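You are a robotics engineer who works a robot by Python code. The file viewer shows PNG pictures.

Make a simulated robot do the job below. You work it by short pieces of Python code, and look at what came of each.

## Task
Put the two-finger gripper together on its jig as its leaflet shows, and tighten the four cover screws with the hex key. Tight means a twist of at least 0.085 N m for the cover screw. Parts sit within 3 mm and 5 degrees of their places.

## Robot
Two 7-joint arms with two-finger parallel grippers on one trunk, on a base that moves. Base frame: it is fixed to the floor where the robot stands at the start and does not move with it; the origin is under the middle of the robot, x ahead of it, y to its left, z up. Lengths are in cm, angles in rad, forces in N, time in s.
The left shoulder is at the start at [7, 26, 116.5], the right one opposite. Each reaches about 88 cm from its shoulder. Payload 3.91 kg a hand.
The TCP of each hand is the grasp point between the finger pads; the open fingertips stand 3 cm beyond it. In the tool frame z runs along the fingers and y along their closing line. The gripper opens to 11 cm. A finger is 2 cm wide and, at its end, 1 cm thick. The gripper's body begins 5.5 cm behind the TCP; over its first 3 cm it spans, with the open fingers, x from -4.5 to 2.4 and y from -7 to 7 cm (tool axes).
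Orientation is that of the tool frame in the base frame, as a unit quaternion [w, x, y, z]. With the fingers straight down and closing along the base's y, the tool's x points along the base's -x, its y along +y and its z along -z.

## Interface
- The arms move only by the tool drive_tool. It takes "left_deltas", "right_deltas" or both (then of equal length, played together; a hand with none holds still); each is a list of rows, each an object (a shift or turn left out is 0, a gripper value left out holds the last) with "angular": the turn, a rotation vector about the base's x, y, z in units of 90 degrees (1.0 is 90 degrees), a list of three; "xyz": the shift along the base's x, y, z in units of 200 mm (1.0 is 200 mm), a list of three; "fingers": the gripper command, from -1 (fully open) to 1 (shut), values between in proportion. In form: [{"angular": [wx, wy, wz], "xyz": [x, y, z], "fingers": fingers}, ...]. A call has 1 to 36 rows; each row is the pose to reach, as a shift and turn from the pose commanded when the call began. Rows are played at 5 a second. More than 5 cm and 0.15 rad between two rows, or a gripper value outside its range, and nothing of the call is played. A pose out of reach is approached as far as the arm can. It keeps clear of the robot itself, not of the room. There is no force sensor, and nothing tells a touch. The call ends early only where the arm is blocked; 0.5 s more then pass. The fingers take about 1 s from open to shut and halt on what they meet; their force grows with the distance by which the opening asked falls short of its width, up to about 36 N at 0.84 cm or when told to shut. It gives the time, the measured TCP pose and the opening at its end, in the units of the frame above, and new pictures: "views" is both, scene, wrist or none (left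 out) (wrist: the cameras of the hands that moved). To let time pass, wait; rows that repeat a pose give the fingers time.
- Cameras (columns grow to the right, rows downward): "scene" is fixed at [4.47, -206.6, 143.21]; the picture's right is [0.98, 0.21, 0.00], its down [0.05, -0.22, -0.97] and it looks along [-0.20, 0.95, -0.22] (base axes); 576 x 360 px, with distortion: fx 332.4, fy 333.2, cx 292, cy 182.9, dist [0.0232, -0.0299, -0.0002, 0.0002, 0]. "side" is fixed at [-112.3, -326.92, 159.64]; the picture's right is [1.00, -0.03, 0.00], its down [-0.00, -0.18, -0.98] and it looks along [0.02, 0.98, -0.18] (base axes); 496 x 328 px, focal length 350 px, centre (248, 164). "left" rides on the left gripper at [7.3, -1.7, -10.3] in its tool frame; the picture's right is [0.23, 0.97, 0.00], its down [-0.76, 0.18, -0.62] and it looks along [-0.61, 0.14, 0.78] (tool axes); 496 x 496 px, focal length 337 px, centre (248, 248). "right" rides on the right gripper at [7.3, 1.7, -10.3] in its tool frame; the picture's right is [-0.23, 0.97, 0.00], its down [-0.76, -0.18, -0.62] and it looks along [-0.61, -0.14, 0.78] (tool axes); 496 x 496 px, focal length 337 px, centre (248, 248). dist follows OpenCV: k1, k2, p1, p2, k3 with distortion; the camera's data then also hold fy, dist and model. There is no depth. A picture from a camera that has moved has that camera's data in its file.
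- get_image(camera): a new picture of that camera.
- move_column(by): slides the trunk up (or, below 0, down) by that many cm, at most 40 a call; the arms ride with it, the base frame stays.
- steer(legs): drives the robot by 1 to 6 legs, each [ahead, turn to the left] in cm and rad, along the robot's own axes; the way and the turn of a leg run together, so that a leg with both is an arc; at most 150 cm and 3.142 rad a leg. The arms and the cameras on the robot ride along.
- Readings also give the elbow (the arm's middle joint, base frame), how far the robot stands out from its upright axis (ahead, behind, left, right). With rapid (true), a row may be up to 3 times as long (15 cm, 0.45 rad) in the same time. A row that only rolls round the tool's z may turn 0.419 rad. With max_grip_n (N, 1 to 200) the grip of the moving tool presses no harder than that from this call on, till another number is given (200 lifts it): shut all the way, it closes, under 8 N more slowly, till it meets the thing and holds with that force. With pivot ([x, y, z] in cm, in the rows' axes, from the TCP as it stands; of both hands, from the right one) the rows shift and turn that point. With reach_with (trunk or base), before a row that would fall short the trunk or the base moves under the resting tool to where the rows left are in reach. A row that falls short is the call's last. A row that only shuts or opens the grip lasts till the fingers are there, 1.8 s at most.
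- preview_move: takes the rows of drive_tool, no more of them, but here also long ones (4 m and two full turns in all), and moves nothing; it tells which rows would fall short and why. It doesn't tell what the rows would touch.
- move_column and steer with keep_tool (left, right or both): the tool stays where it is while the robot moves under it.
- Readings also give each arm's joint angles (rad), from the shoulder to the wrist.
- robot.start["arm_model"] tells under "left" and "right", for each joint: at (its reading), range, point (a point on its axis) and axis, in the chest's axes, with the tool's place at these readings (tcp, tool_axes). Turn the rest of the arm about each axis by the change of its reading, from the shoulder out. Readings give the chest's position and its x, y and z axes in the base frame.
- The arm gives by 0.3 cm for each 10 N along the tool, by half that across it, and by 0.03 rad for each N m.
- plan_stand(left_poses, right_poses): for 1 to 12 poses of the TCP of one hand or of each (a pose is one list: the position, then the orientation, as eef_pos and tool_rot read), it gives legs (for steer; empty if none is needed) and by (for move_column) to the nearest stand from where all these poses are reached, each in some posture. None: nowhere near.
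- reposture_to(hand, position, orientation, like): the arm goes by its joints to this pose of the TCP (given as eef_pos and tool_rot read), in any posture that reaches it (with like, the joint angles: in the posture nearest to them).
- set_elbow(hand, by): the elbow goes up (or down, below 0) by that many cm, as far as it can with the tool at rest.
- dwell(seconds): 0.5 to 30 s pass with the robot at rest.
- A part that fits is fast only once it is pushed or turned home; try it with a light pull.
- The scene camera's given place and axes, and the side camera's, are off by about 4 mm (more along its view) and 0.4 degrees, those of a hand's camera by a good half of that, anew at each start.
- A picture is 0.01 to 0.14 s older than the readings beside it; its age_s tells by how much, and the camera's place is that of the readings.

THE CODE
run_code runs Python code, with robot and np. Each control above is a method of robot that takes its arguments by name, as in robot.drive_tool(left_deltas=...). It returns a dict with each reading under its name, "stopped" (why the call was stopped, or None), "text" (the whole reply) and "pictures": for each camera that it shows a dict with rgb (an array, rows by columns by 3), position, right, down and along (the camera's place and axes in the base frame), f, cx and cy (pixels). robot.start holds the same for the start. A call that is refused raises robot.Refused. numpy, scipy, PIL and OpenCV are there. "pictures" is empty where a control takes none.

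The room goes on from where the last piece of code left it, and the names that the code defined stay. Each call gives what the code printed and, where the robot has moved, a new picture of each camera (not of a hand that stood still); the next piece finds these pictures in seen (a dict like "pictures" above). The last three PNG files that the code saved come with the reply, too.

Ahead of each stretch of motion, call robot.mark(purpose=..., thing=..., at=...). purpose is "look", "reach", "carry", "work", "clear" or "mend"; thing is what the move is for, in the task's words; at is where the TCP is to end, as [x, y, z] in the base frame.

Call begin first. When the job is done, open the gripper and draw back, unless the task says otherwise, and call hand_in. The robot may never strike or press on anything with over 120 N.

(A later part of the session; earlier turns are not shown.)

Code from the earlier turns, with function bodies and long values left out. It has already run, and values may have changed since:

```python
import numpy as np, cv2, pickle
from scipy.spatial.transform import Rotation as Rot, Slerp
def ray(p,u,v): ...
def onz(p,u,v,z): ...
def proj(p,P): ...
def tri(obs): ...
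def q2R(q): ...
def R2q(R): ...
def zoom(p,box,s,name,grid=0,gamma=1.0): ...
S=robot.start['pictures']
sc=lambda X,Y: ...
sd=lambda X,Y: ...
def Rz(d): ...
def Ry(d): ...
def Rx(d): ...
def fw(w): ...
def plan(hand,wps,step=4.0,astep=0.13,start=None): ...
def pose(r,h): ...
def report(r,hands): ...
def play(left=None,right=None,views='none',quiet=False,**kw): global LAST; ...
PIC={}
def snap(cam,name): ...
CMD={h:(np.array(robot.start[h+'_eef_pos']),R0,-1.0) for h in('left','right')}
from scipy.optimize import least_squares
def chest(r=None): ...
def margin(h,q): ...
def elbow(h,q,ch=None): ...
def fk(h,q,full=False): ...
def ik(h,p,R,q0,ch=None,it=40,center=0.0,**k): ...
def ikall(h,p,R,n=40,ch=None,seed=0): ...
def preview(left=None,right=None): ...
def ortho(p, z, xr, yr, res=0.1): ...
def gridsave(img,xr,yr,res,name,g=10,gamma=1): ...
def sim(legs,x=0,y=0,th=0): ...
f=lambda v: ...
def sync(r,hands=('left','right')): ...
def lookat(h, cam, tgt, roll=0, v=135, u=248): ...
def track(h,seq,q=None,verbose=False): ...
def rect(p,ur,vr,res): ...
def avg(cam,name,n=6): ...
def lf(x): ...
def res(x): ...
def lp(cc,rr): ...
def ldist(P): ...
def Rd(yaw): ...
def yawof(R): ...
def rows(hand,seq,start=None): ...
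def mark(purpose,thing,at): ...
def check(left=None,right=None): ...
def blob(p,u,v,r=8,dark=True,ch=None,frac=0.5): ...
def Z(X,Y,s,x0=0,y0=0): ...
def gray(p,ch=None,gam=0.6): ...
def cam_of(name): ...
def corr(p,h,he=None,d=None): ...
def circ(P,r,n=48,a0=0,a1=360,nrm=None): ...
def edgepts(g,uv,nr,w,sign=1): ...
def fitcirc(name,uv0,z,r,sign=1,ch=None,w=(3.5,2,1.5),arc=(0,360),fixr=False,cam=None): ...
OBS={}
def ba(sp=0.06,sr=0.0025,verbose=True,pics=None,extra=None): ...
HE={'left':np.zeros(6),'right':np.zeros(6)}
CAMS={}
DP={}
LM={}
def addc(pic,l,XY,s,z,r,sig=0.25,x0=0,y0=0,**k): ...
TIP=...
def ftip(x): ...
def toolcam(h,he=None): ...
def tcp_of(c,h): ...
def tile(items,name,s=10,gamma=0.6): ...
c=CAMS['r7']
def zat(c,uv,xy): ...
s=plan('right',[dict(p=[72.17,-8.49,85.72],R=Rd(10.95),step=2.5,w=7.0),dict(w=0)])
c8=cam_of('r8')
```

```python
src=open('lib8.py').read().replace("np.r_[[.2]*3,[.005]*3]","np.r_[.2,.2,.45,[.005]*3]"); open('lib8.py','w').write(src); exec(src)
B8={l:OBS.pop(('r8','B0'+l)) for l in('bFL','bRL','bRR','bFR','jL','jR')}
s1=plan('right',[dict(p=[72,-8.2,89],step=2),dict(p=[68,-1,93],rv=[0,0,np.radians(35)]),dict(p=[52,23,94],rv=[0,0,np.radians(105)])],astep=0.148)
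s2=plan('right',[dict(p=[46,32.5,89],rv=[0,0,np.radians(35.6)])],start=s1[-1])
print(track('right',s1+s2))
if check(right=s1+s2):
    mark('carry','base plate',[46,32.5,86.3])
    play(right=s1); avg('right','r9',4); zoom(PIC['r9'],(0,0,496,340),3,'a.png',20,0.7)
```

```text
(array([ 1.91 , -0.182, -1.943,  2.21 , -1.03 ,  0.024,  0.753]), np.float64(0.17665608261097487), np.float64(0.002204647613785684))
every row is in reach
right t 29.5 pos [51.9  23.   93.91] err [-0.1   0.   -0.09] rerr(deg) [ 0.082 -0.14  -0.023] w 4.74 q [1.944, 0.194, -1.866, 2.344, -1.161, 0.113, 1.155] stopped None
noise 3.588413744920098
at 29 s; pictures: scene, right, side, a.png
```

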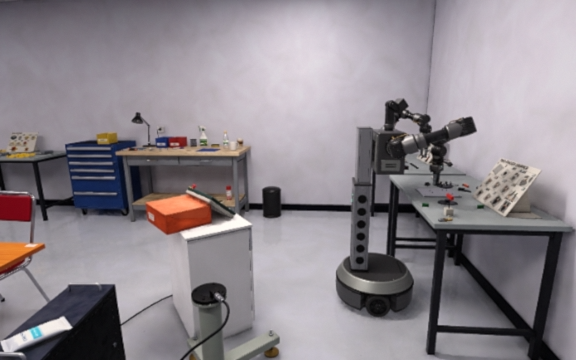

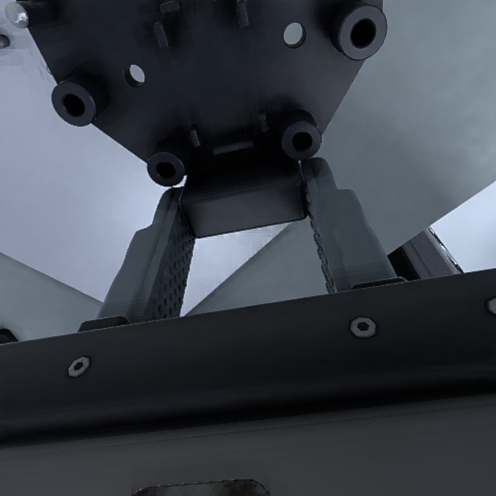

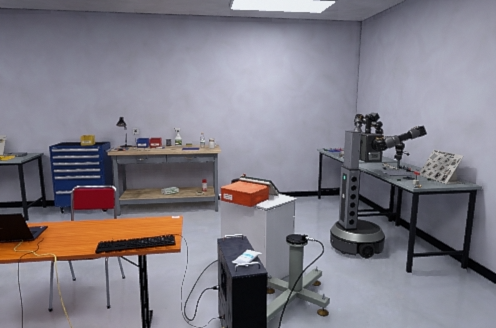

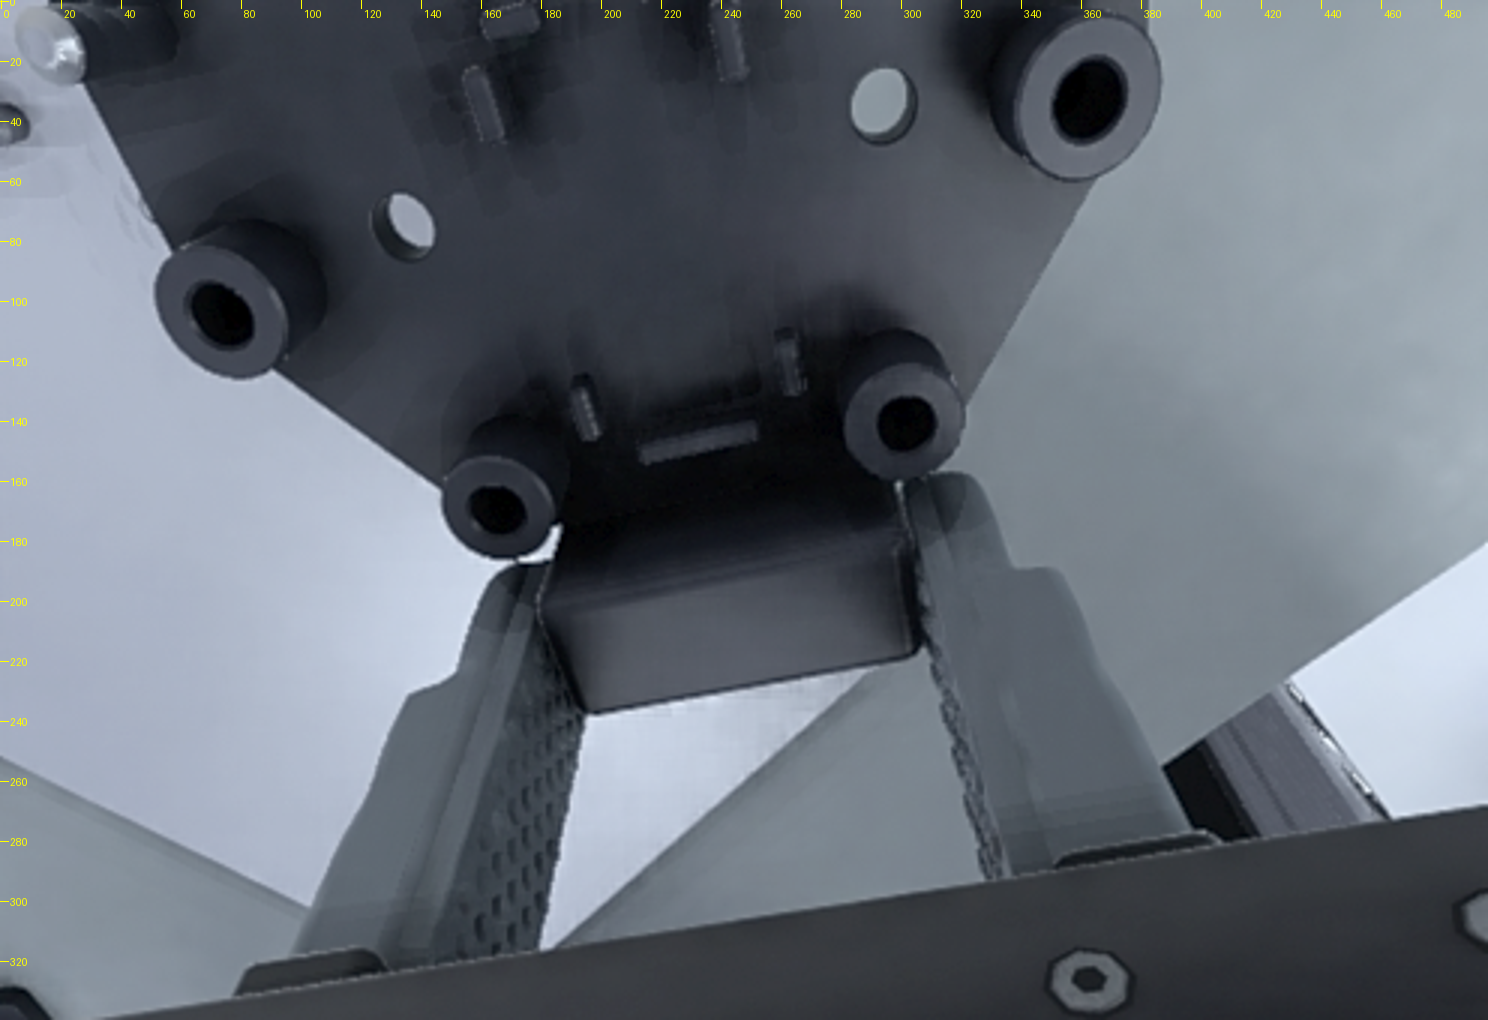

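```python
OBS['r9','JhL']=(1.3,41.3,1.0)
def jigc(L,he):
    r=[]
    for grp in (['JsNR','JsNL','JsFR','JsFL'],['JhR','JhL','JfR1','JfR2','JfL1','JfL2']):
        z=np.array([L[k][2] for k in grp]); r+=list((z-z.mean())/0.02)
    return r
ba(extra=jigc)
for l in LM:
    if l[0] in 'J_' or l[:3] in('B0j','B0b'): print(l,LM[l])
```

```text
cost 655.2 HE {'left': (array([-0.134,  0.108, -0.436]), array([0.19, 1.07, 0.23])), 'right': (array([0.095, 0.073, 0.459]), array([-0.08,  0.07, -0.3 ]))}
l0 [-0.003  0.019 -0.017] [0.051 0.037 0.031] rms 0.73 worst JhL 1.06
r1 [ 0.031  0.024 -0.001] [ 0.074 -0.037  0.021] rms 1.96 worst JfR2 5.34
r2 [ 0.004 -0.077 -0.004] [-0.152 -0.001 -0.079] rms 0.62 worst JfR2 1.37
r5 [ 0.057  0.003 -0.039] [ 0.009 -0.084 -0.016] rms 0.15 worst B0pOL 0.36
r6 [ 0.01   0.006 -0.002] [ 0.006 -0.005  0.012] rms 0.10 worst B0pOL 0.19
r7 [-0.112  0.03   0.054] [ 0.021  0.052 -0.019] rms 0.23 worst G1k2 0.69
r8 [ 0.042 -0.022  0.002] [-0.005 -0.011 -0.032] rms 0.38 worst G1k2 0.53
r9 [-0.084 -0.002  0.011] [0.01  0.061 0.063] rms 218.86 worst JhL 218.86
B0bFL [ 68.069 -13.888  84.632]
B0bFR [66.365 -4.999 84.621]
B0bRL [ 70.391 -11.343  84.621]
B0bRR [69.467 -6.503 84.6  ]
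B0jL [ 67.547 -12.181  83.266]
B0jR [66.513 -6.766 83.236]
_tip [ 2.628  0.957 -0.002]
JsNR [46.233 22.922 82.639]
JhR [52.684 29.934 81.443]
JfR1 [62.994 28.158 81.443]
JfL1 [61.675 39.967 81.444]
JfL2 [64.46  39.7   81.444]
JfR2 [65.045 29.702 81.448]
JhL [52.252 35.733 81.434]
JsFL [66.147 44.353 82.638]
JsFR [68.221 25.612 82.641]
JsNL [44.025 41.658 82.638]
at 29 s; pictures: none, as the robot has not moved
```

```python
OBS['r9','JfR1']=OBS.pop(('r9','JhL')); DP.pop('r9')
ba(extra=jigc); ba(extra=jigc,verbose=False)
for l in LM:
    if l[0] in 'J_' or l[:3] in('B0j','B0b'): print(l,LM[l])
```

```text
cost 70.9 HE {'left': (array([ 0.115,  0.019, -0.535]), array([-0.13,  0.26, -0.  ])), 'right': (array([0.095, 0.065, 0.387]), array([-0.06,  0.06, -0.24]))}
l0 [0.011 0.008 0.003] [ 0.    -0.009  0.042] rms 0.36 worst JhR 0.62
r1 [0.024 0.001 0.021] [-0.005 -0.094  0.   ] rms 4.88 worst JfR1 15.39
r2 [-0.013 -0.002  0.015] [-0.017  0.02   0.01 ] rms 0.28 worst B0bFR 0.52
r5 [ 0.04   0.011 -0.019] [ 0.019 -0.064 -0.035] rms 0.16 worst B0pOL 0.45
r6 [0.011 0.001 0.001] [ 0.01  -0.013  0.014] rms 0.10 worst B0pOL 0.20
r7 [-0.114  0.033  0.007] [-0.     0.053 -0.008] rms 0.22 worst G1k2 0.65
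r8 [ 0.037 -0.02   0.002] [-0.004 -0.01  -0.028] rms 0.36 worst G1k2 0.50
r9 [-0.04  -0.034 -0.031] [-0.04   0.059 -0.012] rms 2.33 worst JfR1 2.33
B0bFL [ 68.037 -13.93   84.487]
B0bFR [66.324 -4.957 84.466]
B0bRL [ 70.381 -11.364  84.476]
B0bRR [69.454 -6.479 84.452]
B0jL [ 67.511 -12.207  83.107]
B0jR [66.472 -6.741 83.071]
_tip [2.669 0.966 0.032]
JsNR [46.007 23.235 83.554]
JhR [51.673 30.431 83.865]
JfR1 [63.628 29.001 83.869]
JfL1 [60.116 39.805 83.867]
JfL2 [62.734 39.547 83.867]
JfR2 [63.886 29.486 83.865]
JhL [51.07  35.895 83.866]
JsFL [65.555 44.057 83.555]
JsFR [67.626 25.726 83.554]
JsNL [43.874 41.493 83.554]
at 29 s; pictures: none, as the robot has not moved
```

```python
OBS['r9','JfR2']=OBS.pop(('r9','JfR1')); DP.pop('r9')
ba(extra=jigc,verbose=False); ba(extra=jigc)
for l in LM:
    if l[0] in 'J_' or l[:3] in('B0j','B0b'): print(l,LM[l])
def pnp(c,pts,uvs,prior=None,sig=0.25):
    """rigid motion (R,t about centroid) of pts to match uvs in camera c"""
    pts=np.array(pts); m=pts.mean(0); uvs=np.array(uvs)
    prior=np.array(prior if prior is not None else [5,5,5,1,1,1])
    T=lambda x,P: Rot.from_rotvec(x[3:]).apply(np.array(P)-m)+m+x[:3]
    s=least_squares(lambda x:np.r_[((proj(c,T(x,pts))-uvs)/sig).ravel(),x/prior],np.zeros(6),loss='soft_l1')
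    return s.x,(lambda P:T(s.x,P)),np.abs(s.fun[:-6]).max()*sig
ks=list(B8); x,T,e=pnp(CAMS['r8'],[LM['B0'+k] for k in ks],[B8[k][:2] for k in ks],[1,1,.05,.004,.004,.1]); print(x,e)
t8,R8=tcp_of(CAMS['r8'],'right'); print(t8,R8.apply([0,0,1]))
HOLD={k:R8.inv().apply(T(LM['B0'+k])-t8) for k in ks}; print(HOLD)
print(np.linalg.norm(HOLD['jL']-HOLD['jR']),np.linalg.norm(LM['JhL']-LM['JhR']))
```

```text
cost 14.2 HE {'left': (array([ 0.093,  0.039, -0.438]), array([0.18, 0.33, 0.06])), 'right': (array([0.104, 0.049, 0.483]), array([ 0.13,  0.04, -0.35]))}
l0 [-0.006  0.007 -0.006] [0.007 0.026 0.032] rms 0.30 worst JhR 0.46
r1 [ 0.007 -0.008  0.006] [-0.014 -0.025 -0.035] rms 0.23 worst JhR 0.43
r2 [-0.005 -0.008  0.   ] [-0.037  0.01   0.029] rms 0.23 worst B0bFR 0.44
r5 [ 0.022 -0.022 -0.015] [-0.035 -0.038 -0.01 ] rms 0.18 worst B0pOL 0.53
r6 [0.002 0.012 0.007] [0.02  0.004 0.024] rms 0.09 worst B0pOL 0.16
r7 [-0.101  0.032 -0.001] [ 0.01   0.042 -0.001] rms 0.22 worst G1k2 0.65
r8 [ 0.037 -0.02   0.002] [-0.004 -0.01  -0.028] rms 0.36 worst G1k2 0.50
r9 [0.011 0.009 0.008] [ 0.012 -0.017  0.003] rms 0.46 worst JfR2 0.46
B0bFL [ 68.052 -13.944  84.385]
B0bFR [66.326 -4.974 84.356]
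B0bRL [ 70.392 -11.374  84.37 ]
B0bRR [69.457 -6.491 84.344]
B0jL [ 67.523 -12.225  82.99 ]
B0jR [66.474 -6.757 82.944]
_tip [2.768 0.966 0.028]
JsNR [45.932 23.12  83.272]
JhR [51.706 30.311 83.363]
JfR1 [61.512 28.597 83.364]
JfL1 [60.196 39.785 83.364]
JfL2 [62.826 39.526 83.364]
JfR2 [63.952 29.471 83.363]
JhL [51.095 35.832 83.363]
JsFL [65.46  44.049 83.273]
JsFR [67.62  25.7   83.272]
JsNL [43.784 41.481 83.272]
[-0.041 -0.02  -0.046 -0.    -0.    -0.005] 0.2209044111991716
[72.167 -8.544 85.789] [-0.003  0.002 -1.   ]
{'bFL': array([ 5.141, -4.517,  1.449]), 'bRL': array([ 2.34 , -2.46 ,  1.463]), 'bRR': array([2.292, 2.511, 1.503]), 'bFR': array([5.061, 4.617, 1.505]), 'jL': array([ 5.317, -2.731,  2.849]), 'jR': array([5.264, 2.836, 2.911])}
5.567798400992631 5.55454764346407
at 29 s; pictures: none, as the robot has not moved
```

```python
def place_pose(hp,wp,yaw0):
    """level pose that maps tool points hp onto world points wp (xy); returns xy, yaw"""
    hp=np.array(hp);wp=np.array(wp)
    s=least_squares(lambda x:((Rd(x[2]).apply(hp)[:,:2]+x[:2])-wp[:,:2]).ravel(),[*wp[0,:2],yaw0]); return s.x[:2],s.x[2],np.abs(s.fun).max()
JY=6.65; m=(LM['JhL']+LM['JhR'])/2; v=Rz(JY).apply([0,1,0])
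xy,yw,e=place_pose([HOLD['jL'],HOLD['jR']],[m+2.78*v,m-2.78*v],-173); print(xy,yw,e)
s=plan('right',[dict(p=[xy[0]+0.6,xy[1]-1,89.6],R=Rd(yw-3)),dict(p=[*xy,87.7],R=Rd(yw),step=1.2)])
play(right=s); avg('right','r10',6); zoom(PIC['r10'],(0,0,496,340),3,'a.png',20,0.7)
tile([(PIC['r10'],(134,75),20),(PIC['r10'],(294,35),20)],'b.png',12)
```

```text
[46.145 32.46 ] -172.80497614983054 0.003701080840848192
right t 32.0 pos [46.14 32.37 87.91] err [-0.005 -0.09   0.21 ] rerr(deg) [0.    0.    0.029] w 4.74 q [1.805, -0.157, -1.89, 2.199, -1.152, -0.014, 0.724] stopped None
noise 3.343037227392423
at 32 s; pictures: scene, right, side, a.png, b.png
```

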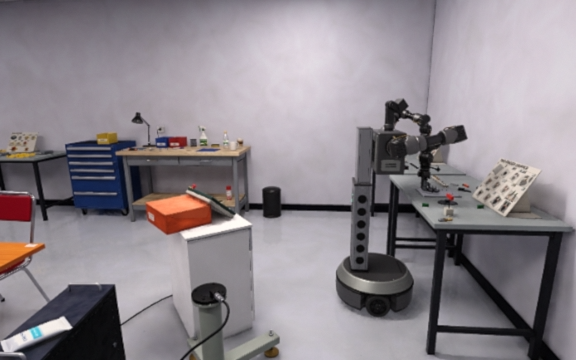

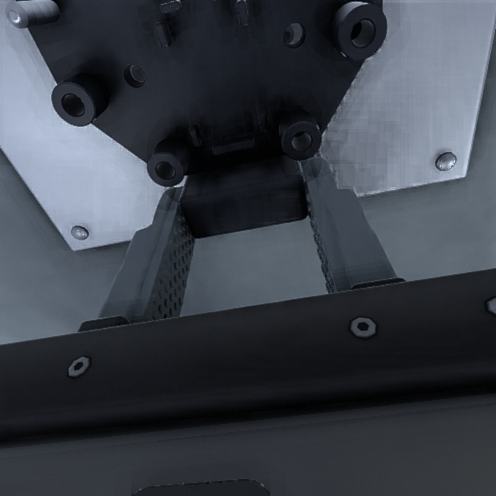

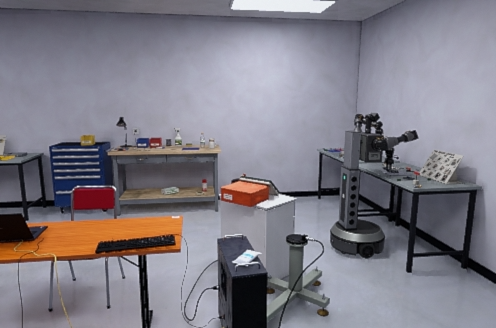

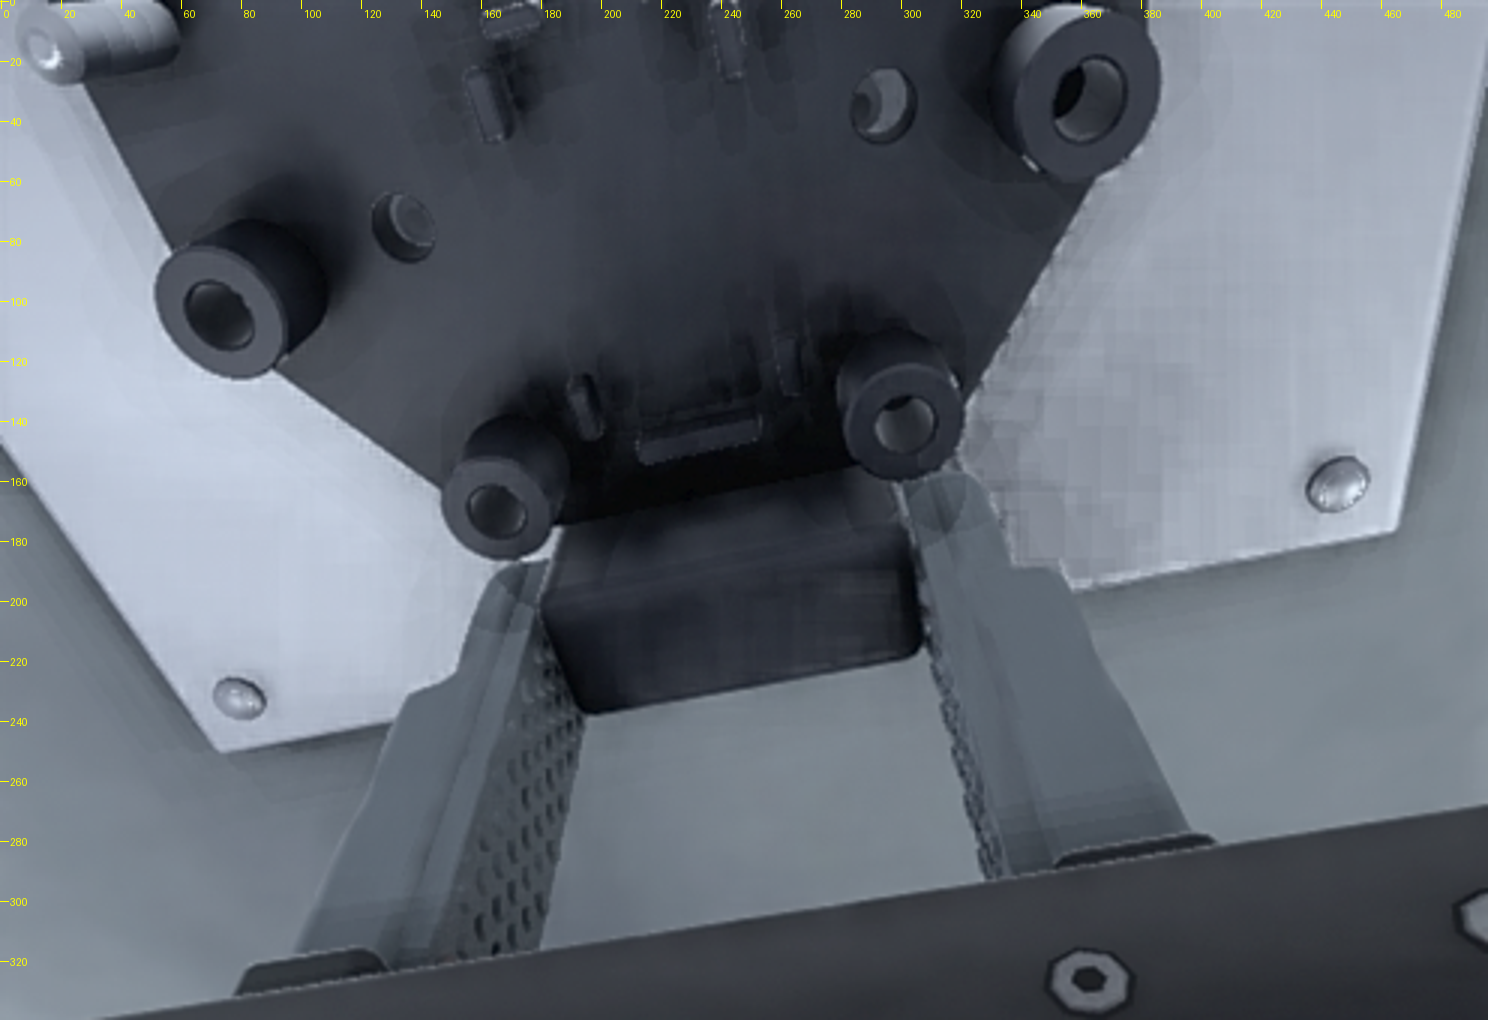

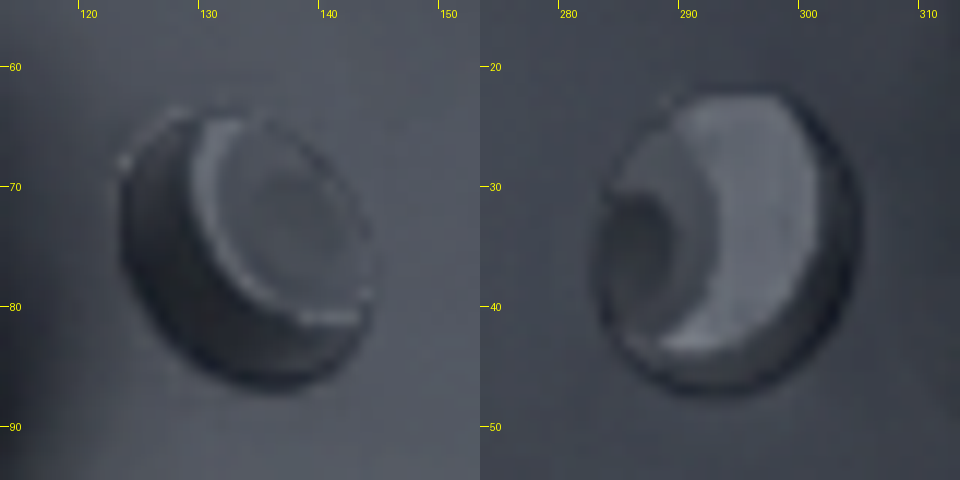

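```python
addc('r10','JsNL',(239,698),3,83.2,0.42,sign=1,sig=0.5); addc('r10','JsNR',(1338,484),3,83.2,0.42,sign=1,sig=0.5)
ba(extra=jigc,verbose=False); c=CAMS['r10']; t,R=tcp_of(c,'right'); print(t,t-CMD['right'][0],R.apply([0,0,1]),yawof(R),HE['right'])
print([ (l,LM[l]) for l in('JsNL','JsNR','JhL','JhR')])
ks=list(B8); x,T,e=pnp(CAMS['r8'],[LM['B0'+k] for k in ks],[B8[k][:2] for k in ks],[1,1,.05,.004,.004,.1])
t8,R8=tcp_of(CAMS['r8'],'right'); HOLD={k:R8.inv().apply(T(LM['B0'+k])-t8) for k in ks}
H={k:t+R.apply(HOLD[k]) for k in('jL','jR')}; print(H,[proj(c,H[k]) for k in H])
for z in (83.4,83.6,83.8):
    a=onz(c,138.3,73.0,z); b=onz(c,285.8,36.0,z); print(z,a-H['jL'],b-H['jR'],np.linalg.norm(a-b))
```

```text
r10 JsNL [ 79.369 232.517] r 0.473 e 0.28 n 48
r10 JsNR [445.492 161.283] r 0.478 e 0.33 n 48
[46.25  32.308 87.915] [ 0.105 -0.153  0.215] [ 0.003 -0.003 -1.   ] -172.87841951190947 [ 0.102  0.053  0.483  0.002  0.001 -0.006]
[('JsNL', array([43.783, 41.492, 83.27 ])), ('JsNR', array([45.974, 23.116, 83.265])), ('JhL', array([51.105, 35.838, 83.357])), ('JhR', array([51.716, 30.317, 83.357]))]
{'jL': array([51.193, 35.669, 85.073]), 'jR': array([51.831, 30.138, 85.029])} [array([133.861,  75.445]), array([294.276,  34.838])]
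83.4 [-0.211  0.347 -1.673] [-0.194  0.138 -1.629] 5.776858100809615
83.6 [-0.179  0.285 -1.473] [-0.171  0.155 -1.429] 5.697143596941343
83.8 [-0.147  0.222 -1.273] [-0.148  0.172 -1.229] 5.617429093073056
at 32 s; pictures: none, as the robot has not moved
```

```python
def rel(h,d=(0,0,0),dyaw=0,**k):
    p,R,f=CMD[h]; return dict(p=p+np.array(d),R=Rz(dyaw)*R,**k)
s=plan('right',[rel('right',[-0.125,0.185,-0.3]),rel('right',[-0.125,0.185,-1.25],step=0.35)])
play(right=s); avg('right','r11',4); zoom(PIC['r11'],(0,0,496,280),2,'a.png',20,0.7)
tile([(PIC['r11'],(134,75),20),(PIC['r11'],(294,35),20)],'b.png',10)
c=cam_of('r11'); print(tcp_of(c,'right')[0]-CMD['right'][0])
for l in B8:
    if l[0]=='b': print(l,fitcirc('r11',B8[l][:2],85.2,0.32)[0]-B8[l][:2])
```

```text
right t 33.1 pos [46.01 32.59 86.83] err [-0.01  -0.055  0.38 ] rerr(deg) [ 0.007 -0.114  0.029] w 4.74 q [1.778, -0.169, -1.909, 2.182, -1.152, -0.04, 0.717] stopped None
noise 2.7755747944268614
[-0.011 -0.068  0.268]
bFL [-0.836  0.819]
bRL [-0.004  0.923]
bRR [ 1.628 -0.12 ]
bFR [0.684 0.442]
at 33 s; pictures: scene, right, side, a.png, b.png
```

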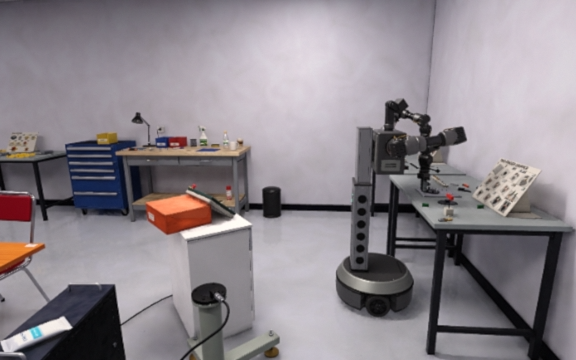

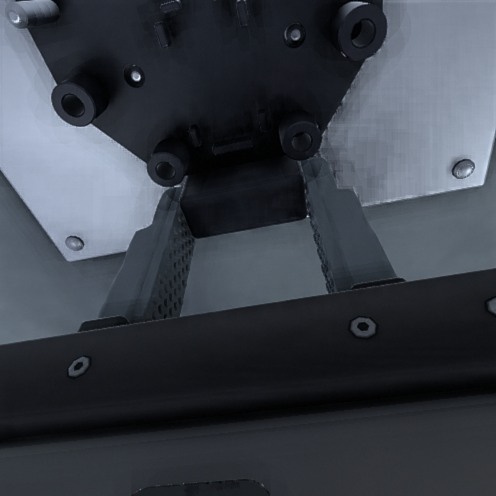

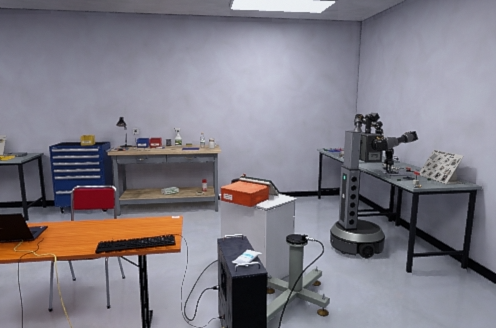

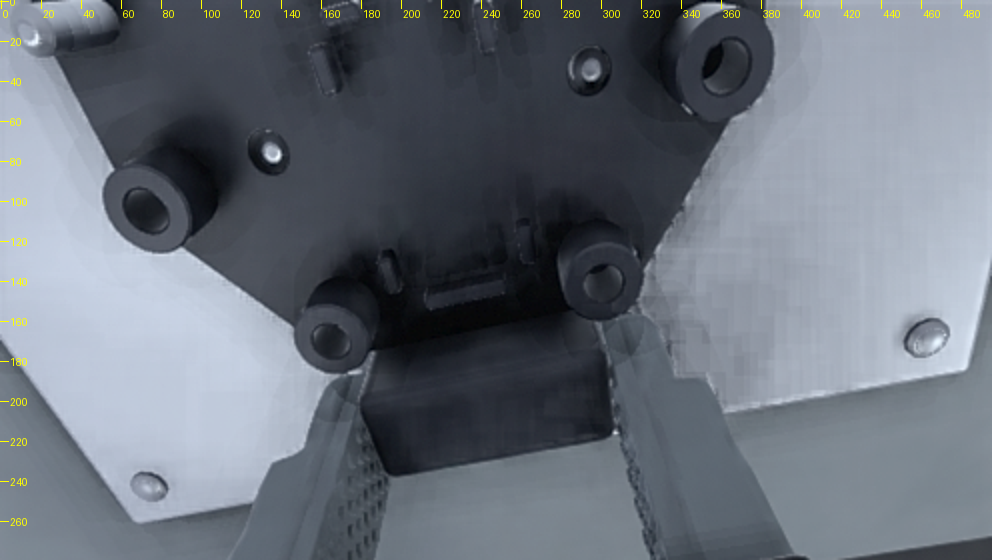

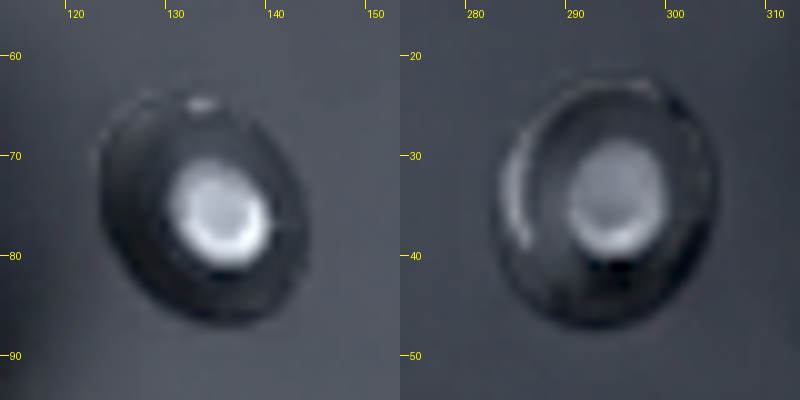

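```python
def screws(n):
    out=[]
    for l in('JsNL','JsNR'):
        out.append(fitcirc(n,proj(cam_of(n),LM[l]),83.2,0.47)[0])
    return np.array(out)
mark('work','base plate',CMD['right'][0]+[0,0,-.2])
play(right=plan('right',[rel('right',[0,0,-0.45],step=0.25,hold=1)])); avg('right','r12',3)
play(right=plan('right',[rel('right',[0,0,0.85],step=0.3,hold=1)])); avg('right','r13',3)
for n in('r10','r11','r12','r13'):
    sc_=screws(n); print(n,tcp_of(cam_of(n),'right')[0],sc_.ravel(),np.linalg.norm(sc_[0]-sc_[1]))
tile([(PIC[n],(134,75),20) for n in('r11','r12','r13')],'b.png',10)
```

```text
right t 33.8 pos [46.01 32.59 86.83] err [-0.01  -0.055  0.83 ] rerr(deg) [-0.1   -0.236 -0.085] w 4.74 q [1.777, -0.169, -1.909, 2.18, -1.152, -0.04, 0.716] stopped None
noise 3.0338604211946056
right t 34.9 pos [46.03 32.52 86.91] err [ 0.01  -0.125  0.06 ] rerr(deg) [-0.229 -0.014  0.029] w 4.74 q [1.78, -0.168, -1.904, 2.183, -1.154, -0.033, 0.717] stopped None
noise 1.4685867381107842
r10 [46.25  32.308 87.915] [ 79.364 232.524 445.479 161.284] 372.98206298896315
r11 [46.009 32.577 86.718] [ 74.214 243.029 462.831 168.68 ] 395.6649520919196
r12 [46.008 32.58  86.712] [ 74.236 243.056 462.807 168.684] 395.62458512258263
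r13 [46.005 32.464 86.857] [ 74.954 241.279 460.843 167.392] 392.89938417824203
at 35 s; pictures: scene, side, b.png
```

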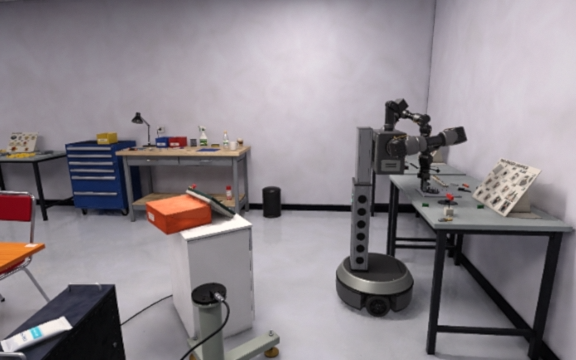

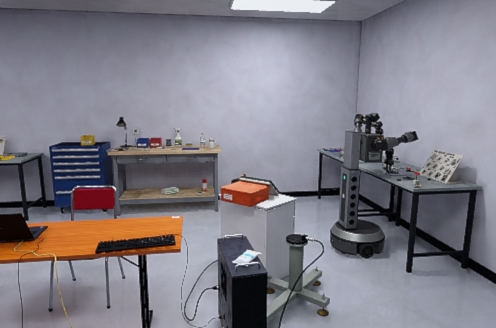

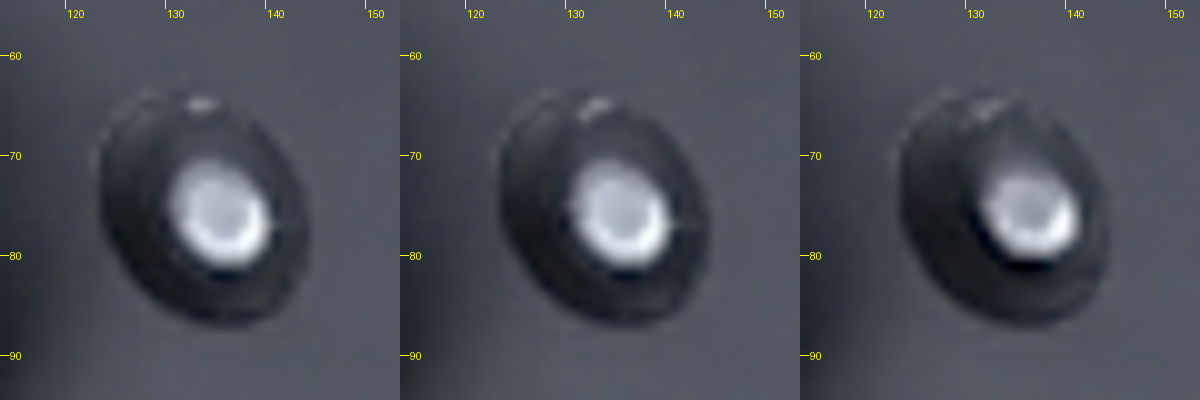

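```python
mark('carry','base plate',[46,32.6,86.7])
play(right=plan('right',[rel('right',[0,0,-0.6],step=0.3)]),quiet=True)
mark('clear','base plate',[46,30,96])
play(right=plan('right',[dict(w=6.5),rel('right',[0,0,3],step=1.5),dict(p=[49,31,96],R=Rd(-173),w=6)])); avg('right','r14',4)
zoom(PIC['r14'],(0,0,496,300),3,'a.png',20,0.6)
xr=(45,85);yr=(35,95)
a=ortho(cam_of('r1'),82.9,xr,yr,.08);b=ortho(cam_of('l1'),82.9,xr,yr,.08); a[:,:int((95-60)/.08)]=b[:,:int((95-60)/.08)]
gridsave(a,xr,yr,.08,'b.png',5,0.6)
```

```text
right t 37.3 pos [49.06 30.84 96.1 ] err [ 0.06 -0.16  0.1 ] rerr(deg) [ 0.014 -0.229 -0.005] w 5.97 q [1.981, -0.017, -1.759, 2.227, -1.168, 0.208, 0.654] stopped None
noise 2.2255109399168864
at 37 s; pictures: scene, right, side, a.png, b.png
```

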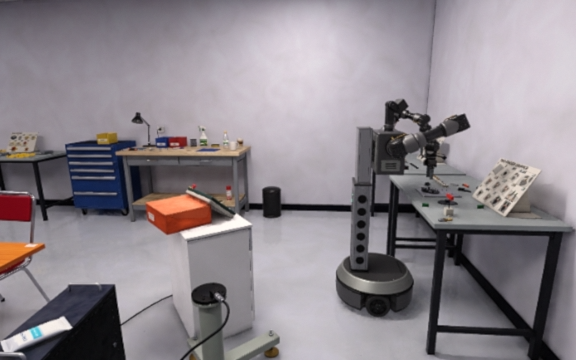

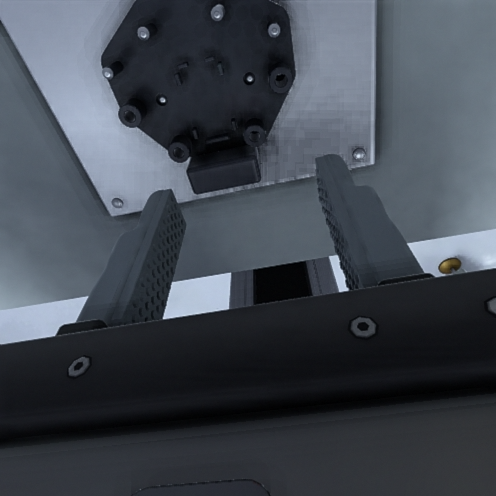

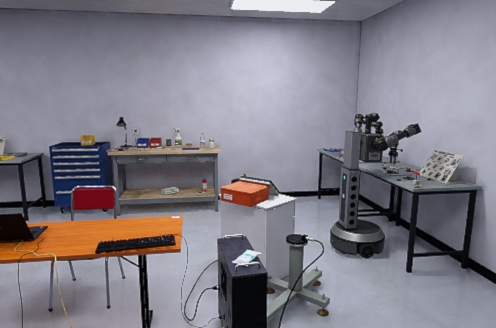

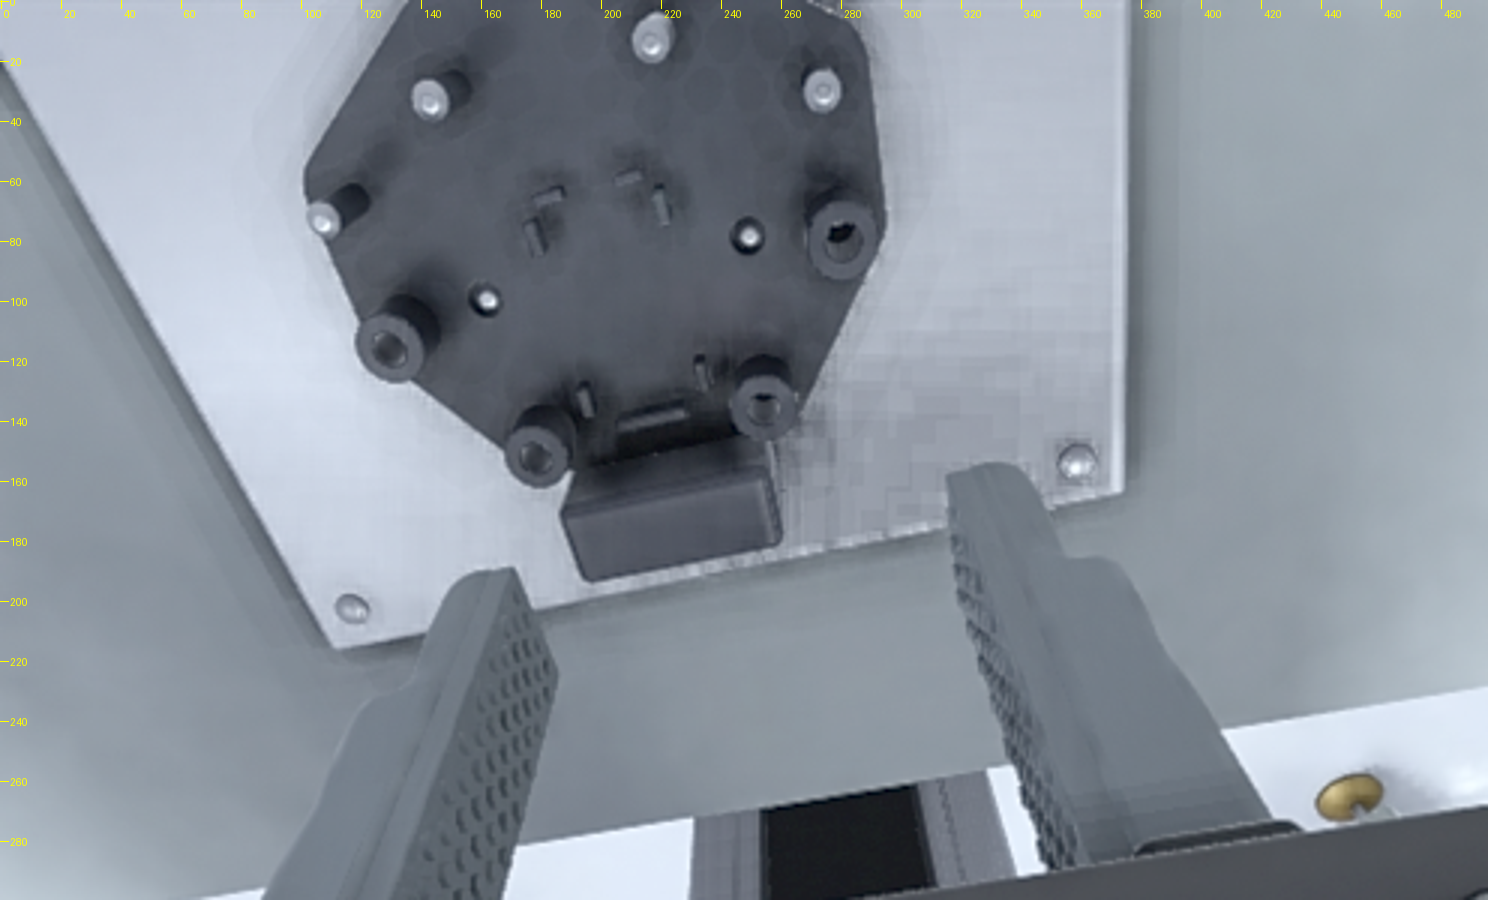

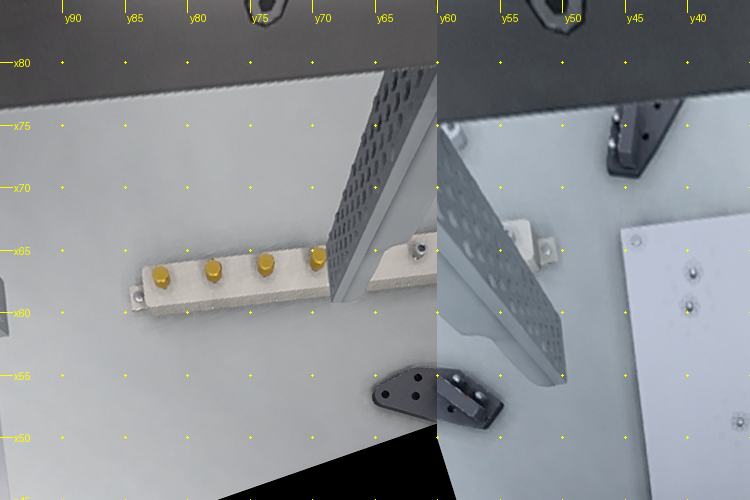

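```python
for p,yw in [([53,57.5,96],233),([63.5,30.5,87],6.6),([73.5,45.5,86],183),([62.5,38.5,87],6.6)]:
    print(p,yw)
    for q in ikall('left',p,Rd(yw),30): print('   ',q,elbow('left',q),round(margin('left',q),2))
print(tri([(cam_of('r0'),101,327),(S['scene'],*sc(497,470))]),tri([(cam_of('r0'),157,314),(S['scene'],*sc(463,446))]))
print([onz(cam_of('r0'),*uv,96) for uv in [(101,327),(157,314)]],onz(cam_of('r0'),44,250,83.5),onz(cam_of('r5'),328,288,83.5),tri([(cam_of('r0'),142,285),(cam_of('r5'),250.5,286.5)]))
```

```text
[53, 57.5, 96] 233
    [ 2.129  0.614 -2.138  2.336 -1.104  0.176  0.884] [ 45.934  77.951 132.358] 0.18
    [-0.977  2.546  0.946  2.336 -1.054  0.175  0.884] [ 45.775  77.386 133.384] 0.02
[63.5, 30.5, 87] 6.6
    [ 1.944 -0.227 -2.275  1.604 -0.77   0.34  -2.861] [ 55.228  48.255 127.985] 0.14
[73.5, 45.5, 86] 183
    [ 1.75   0.099 -2.129  1.308 -1.087  0.308 -0.387] [ 57.016  60.447 121.731] 0.38
[62.5, 38.5, 87] 6.6
    [ 1.958 -0.034 -2.299  1.796 -0.777  0.231 -2.923] [ 55.632  55.561 128.949] 0.08
(array([ 52.354, -17.626,  93.856]), [1.1266768320488518, 1.1266768320488512]) (array([ 51.178, -10.086,  94.154]), [1.0263364734588347, 1.0263364734588307])
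[array([ 48.376, -14.815,  96.   ]), array([47.744, -8.385, 96.   ])] [ 45.629 -26.294  83.5  ] [ 52.273 -23.881  83.5  ] (array([ 52.277, -14.587,  86.057]), [0.06176154248324112, 0.06176154248324249])
at 37 s; pictures: none, as the robot has not moved
```

```python
s=plan('right',[dict(p=[48,15,101]),dict(p=[47.5,-18,101.5]),dict(p=[47.5,-25.5,97])],step=4.5)
if check(right=s):
    mark('reach','motor',[48,-25.5,86])
    play(right=s); avg('right','r15',4); zoom(PIC['r15'],(0,0,496,300),3,'a.png',20,0.7)
    mark('reach','right finger',[53,57.5,87])
    r=robot.reposture_to(hand='left',position=[53,58,97],orientation=[float(x) for x in R2q(Rd(233))],like=[2.129,0.614,-2.138,2.336,-1.104,0.176,0.884]); LAST=r
    CMD['left']=(np.array([53,58,97.]),Rd(233),-1.); report(r,['left']); print(r['text'])
    avg('left','l2',4); zoom(PIC['l2'],(0,0,496,300),3,'b.png',20,0.6)
```

```text
right hand would fall short: row 3, 4, 5, 6, 7, 8, 9, 10, 11, 12, 13, 14 (row 3: joint 4 at its end (1 is at the shoulder); short by 0.8 cm and 0.0 rad; another posture of the arm reaches the last pose; with reach_with the robot looks for a place from which the rows are in reach)
at 37 s; pictures: scene, side
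```

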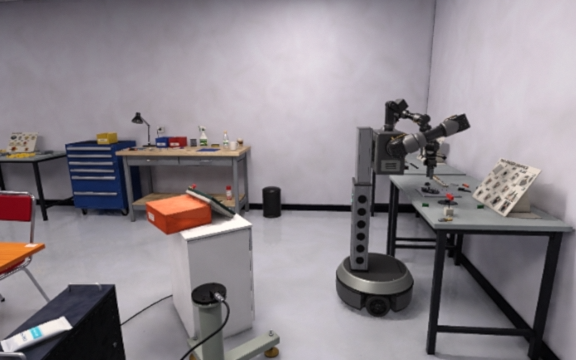

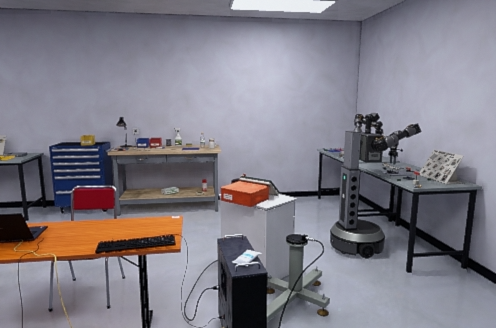

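```python
s=plan('right',[dict(p=[55,19,100]),dict(p=[57,3,101.5]),dict(p=[54,-12,101.5]),dict(p=[49,-22,100.5]),dict(p=[47.5,-25.5,97])],step=4.5)
print(track('right',s))
if check(right=s):
    mark('reach','motor',[48,-25.5,86])
    play(right=s); avg('right','r15',4); zoom(PIC['r15'],(0,0,496,300),3,'a.png',20,0.7)
    mark('reach','right finger',[53,57.5,87])
    r=robot.reposture_to(hand='left',position=[53,58,97],orientation=[float(x) for x in R2q(Rd(233))],like=[2.129,0.614,-2.138,2.336,-1.104,0.176,0.884]); LAST=r
    CMD['left']=(np.array([53,58,97.]),Rd(233),-1.); report(r,['left']); print(r['text'])
    avg('left','l2',4); zoom(PIC['l2'],(0,0,496,300),3,'b.png',20,0.6)
```

```text
(array([ 2.435,  1.396, -2.546,  2.056, -1.446,  0.1  , -0.997]), np.float64(0.020000000000000018), np.float64(10.765616476541751))
right hand would fall short: row 13, 14, 15, 16, 17 (row 13: joint 3, 5 at its end (1 is at the shoulder); short by 2.4 cm and 0.0 rad; another posture of the arm reaches the last pose; with reach_with the robot looks for a place from which the rows are in reach)
at 37 s; pictures: scene, side
```

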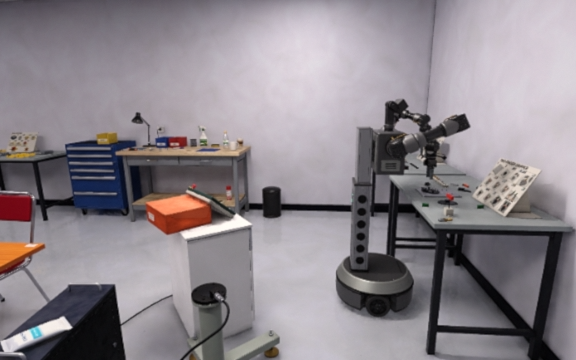

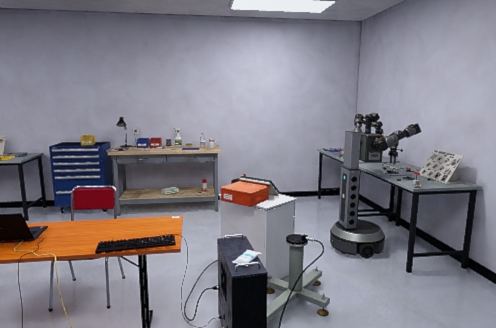

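```python
c0,A0=chest()
qR=np.array([1.6,0.4,-1.9,1.8,-1.0,0.1,0.])
tg=[('right',[48,-25.5,85.5]),('right',[48,-25.5,97]),('right',[73.6,2,86]),('right',[42,-0.3,86]),('right',[52.3,-14.6,95]),('right',[52.3,-14.6,104]),('right',[48,35,97]),('right',[48,35,87]),('right',[57,10,87]),('right',[63,38,87]),('left',[73.5,45.5,85.5]),('left',[63.5,30.5,87]),('left',[53,57.5,85.5]),('left',[62,81,88]),('left',[48,30,88]),('left',[58,26,88]),('left',[80,60,85])]
for h,p in tg:
    o=[]
    for dz in (0,6,10,14,18):
        ch=(c0+[0,0,dz],A0); q,e=ik(h,p,Rd(186),qR,ch,it=40,center=0.01); q,e=ik(h,p,Rd(186),q,ch); o.append('%.2f'%margin(h,q) if e<.1 else ' -- ')
    print(h,p,o)
```

```text
right [48, -25.5, 85.5] ['0.29', '0.34', '0.48', '0.62', '0.74']
right [48, -25.5, 97] ['0.32', '0.34', '0.38', '0.27', '0.36']
right [73.6, 2, 86] ['0.34', '0.38', '0.40', '0.43', '0.46']
right [42, -0.3, 86] [' -- ', ' -- ', ' -- ', '0.08', '0.21']
right [52.3, -14.6, 95] [' -- ', '0.04', '0.16', '0.24', '0.33']
right [52.3, -14.6, 104] [' -- ', ' -- ', '0.02', '0.02', '0.13']
right [48, 35, 97] ['0.26', '0.22', '0.21', '0.20', '0.20']
right [48, 35, 87] ['0.21', '0.20', '0.20', '0.21', '0.23']
right [57, 10, 87] ['0.21', '0.30', '0.38', '0.39', '0.41']
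right [63, 38, 87] ['0.24', '0.23', '0.22', '0.22', '0.21']
left [73.5, 45.5, 85.5] ['0.38', '0.38', '0.39', '0.39', '0.41']
left [63.5, 30.5, 87] ['0.26', '0.25', '0.25', '0.24', '0.23']
left [53, 57.5, 85.5] ['0.26', '0.36', '0.38', '0.40', '0.43']
left [62, 81, 88] ['0.27', '0.33', '0.37', '0.41', '0.46']
left [48, 30, 88] ['0.21', '0.20', '0.20', '0.21', '0.23']
left [58, 26, 88] ['0.17', '0.17', '0.16', '0.16', '0.16']
left [80, 60, 85] ['0.33', '0.36', '0.33', '0.14', ' -- ']
at 37 s; pictures: none, as the robot has not moved
```

```python
mark('reach','motor',[48,-25.5,86])
r=robot.move_column(by=14); LAST=r; print(r['text'])
for h in CMD: CMD[h]=(CMD[h][0]+[0,0,14],CMD[h][1],CMD[h][2])
report(r,['left','right'])
s=plan('right',[dict(p=[55,19,106]),dict(p=[57,3,102.5]),dict(p=[54,-12,101]),dict(p=[49,-22,100]),dict(p=[47.5,-25.5,96])],step=4.5)
print(track('right',s))
if check(right=s):
    play(right=s); avg('right','r15',4); zoom(PIC['r15'],(0,0,496,300),3,'a.png',20,0.7)
    q,e=ik('left',[53,58,96],Rd(233),np.array([2.129,0.614,-2.138,2.336,-1.104,0.176,0.884]),it=40,center=0.01); print(q,e)
    mark('reach','right finger',[53,57.5,87])
    r=robot.reposture_to(hand='left',position=[53,58,96],orientation=[float(x) for x in R2q(Rd(233))],like=[float(x) for x in q]); LAST=r
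    CMD['left']=(np.array([53,58,96.]),Rd(233),-1.); report(r,['left'])
    avg('left','l2',4); zoom(PIC['l2'],(0,0,496,300),3,'b.png',20,0.6)
```

```text
t: 39.7
left_eef_pos: [51.98, 78.39, 117.71]
left_tool_rot: [0.0, -0.051, 0.999, 0.0]
left_gripper_width: 11.0
left_joint angles: [-0.457, 2.211, 0.433, 2.072, -1.18, 0.436, 2.445]
left_elbow: [29.51, 86.28, 150.4]
right_eef_pos: [49.05, 30.91, 110.07]
right_tool_rot: [0.0, 0.998, 0.061, 0.002]
right_gripper_width: 5.97
right_joint angles: [1.983, -0.021, -1.766, 2.225, -1.162, 0.206, 0.656]
right_elbow: [59.24, 11.1, 144.99]
trunk travel left (down, up): [-81.5, 12.5]
robot x, y, heading: [15.48, 28.79, 0.102]
stands out: [50.1, 28.4, 64.0, 32.3]
chest position: [15.48, 29.04, 130.42]
chest axes: [[0.9947, 0.1025, -0.0005], [-0.1025, 0.9947, -0.0005], [0.0005, 0.0005, 1.0]]
left t 39.7 pos [ 51.98  78.39 117.71] err [ 0.13  0.   -0.1 ] rerr(deg) [0. 0. 0.] w 11.0 q [-0.457, 2.211, 0.433, 2.072, -1.18, 0.436, 2.445] stopped None
right t 39.7 pos [ 49.05  30.91 110.07] err [ 0.05 -0.09  0.07] rerr(deg) [ 0.014 -0.229 -0.005] w 5.97 q [1.983, -0.021, -1.766, 2.225, -1.162, 0.206, 0.656] stopped None
(array([ 1.29 ,  1.697, -1.651,  2.064, -1.235, -0.136, -1.248]), np.float64(0.027015134271367147), np.float64(0.008496413410866679))
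every row is in reach
right t 44.4 pos [ 47.45 -25.75  96.09] err [-0.05 -0.25  0.09] rerr(deg) [ 0.236 -0.1    0.339] w 5.97 q [1.545, 1.703, -1.871, 2.053, -1.274, -0.143, -1.267] stopped None
noise 6.636892563771855
[ 1.707  0.616 -2.139  2.194 -1.103 -0.183  0.753] 0.0025016334269219475
left t 49.1 pos [53.06 58.   96.09] err [0.06 0.   0.09] rerr(deg) [ 0.154 -0.051 -0.024] w 11.0 q [1.681, 0.632, -2.091, 2.199, -1.145, -0.187, 0.756] stopped None
noise 1.6701400156126456
at 49 s; pictures: scene, right, left, side, a.png, b.png
```

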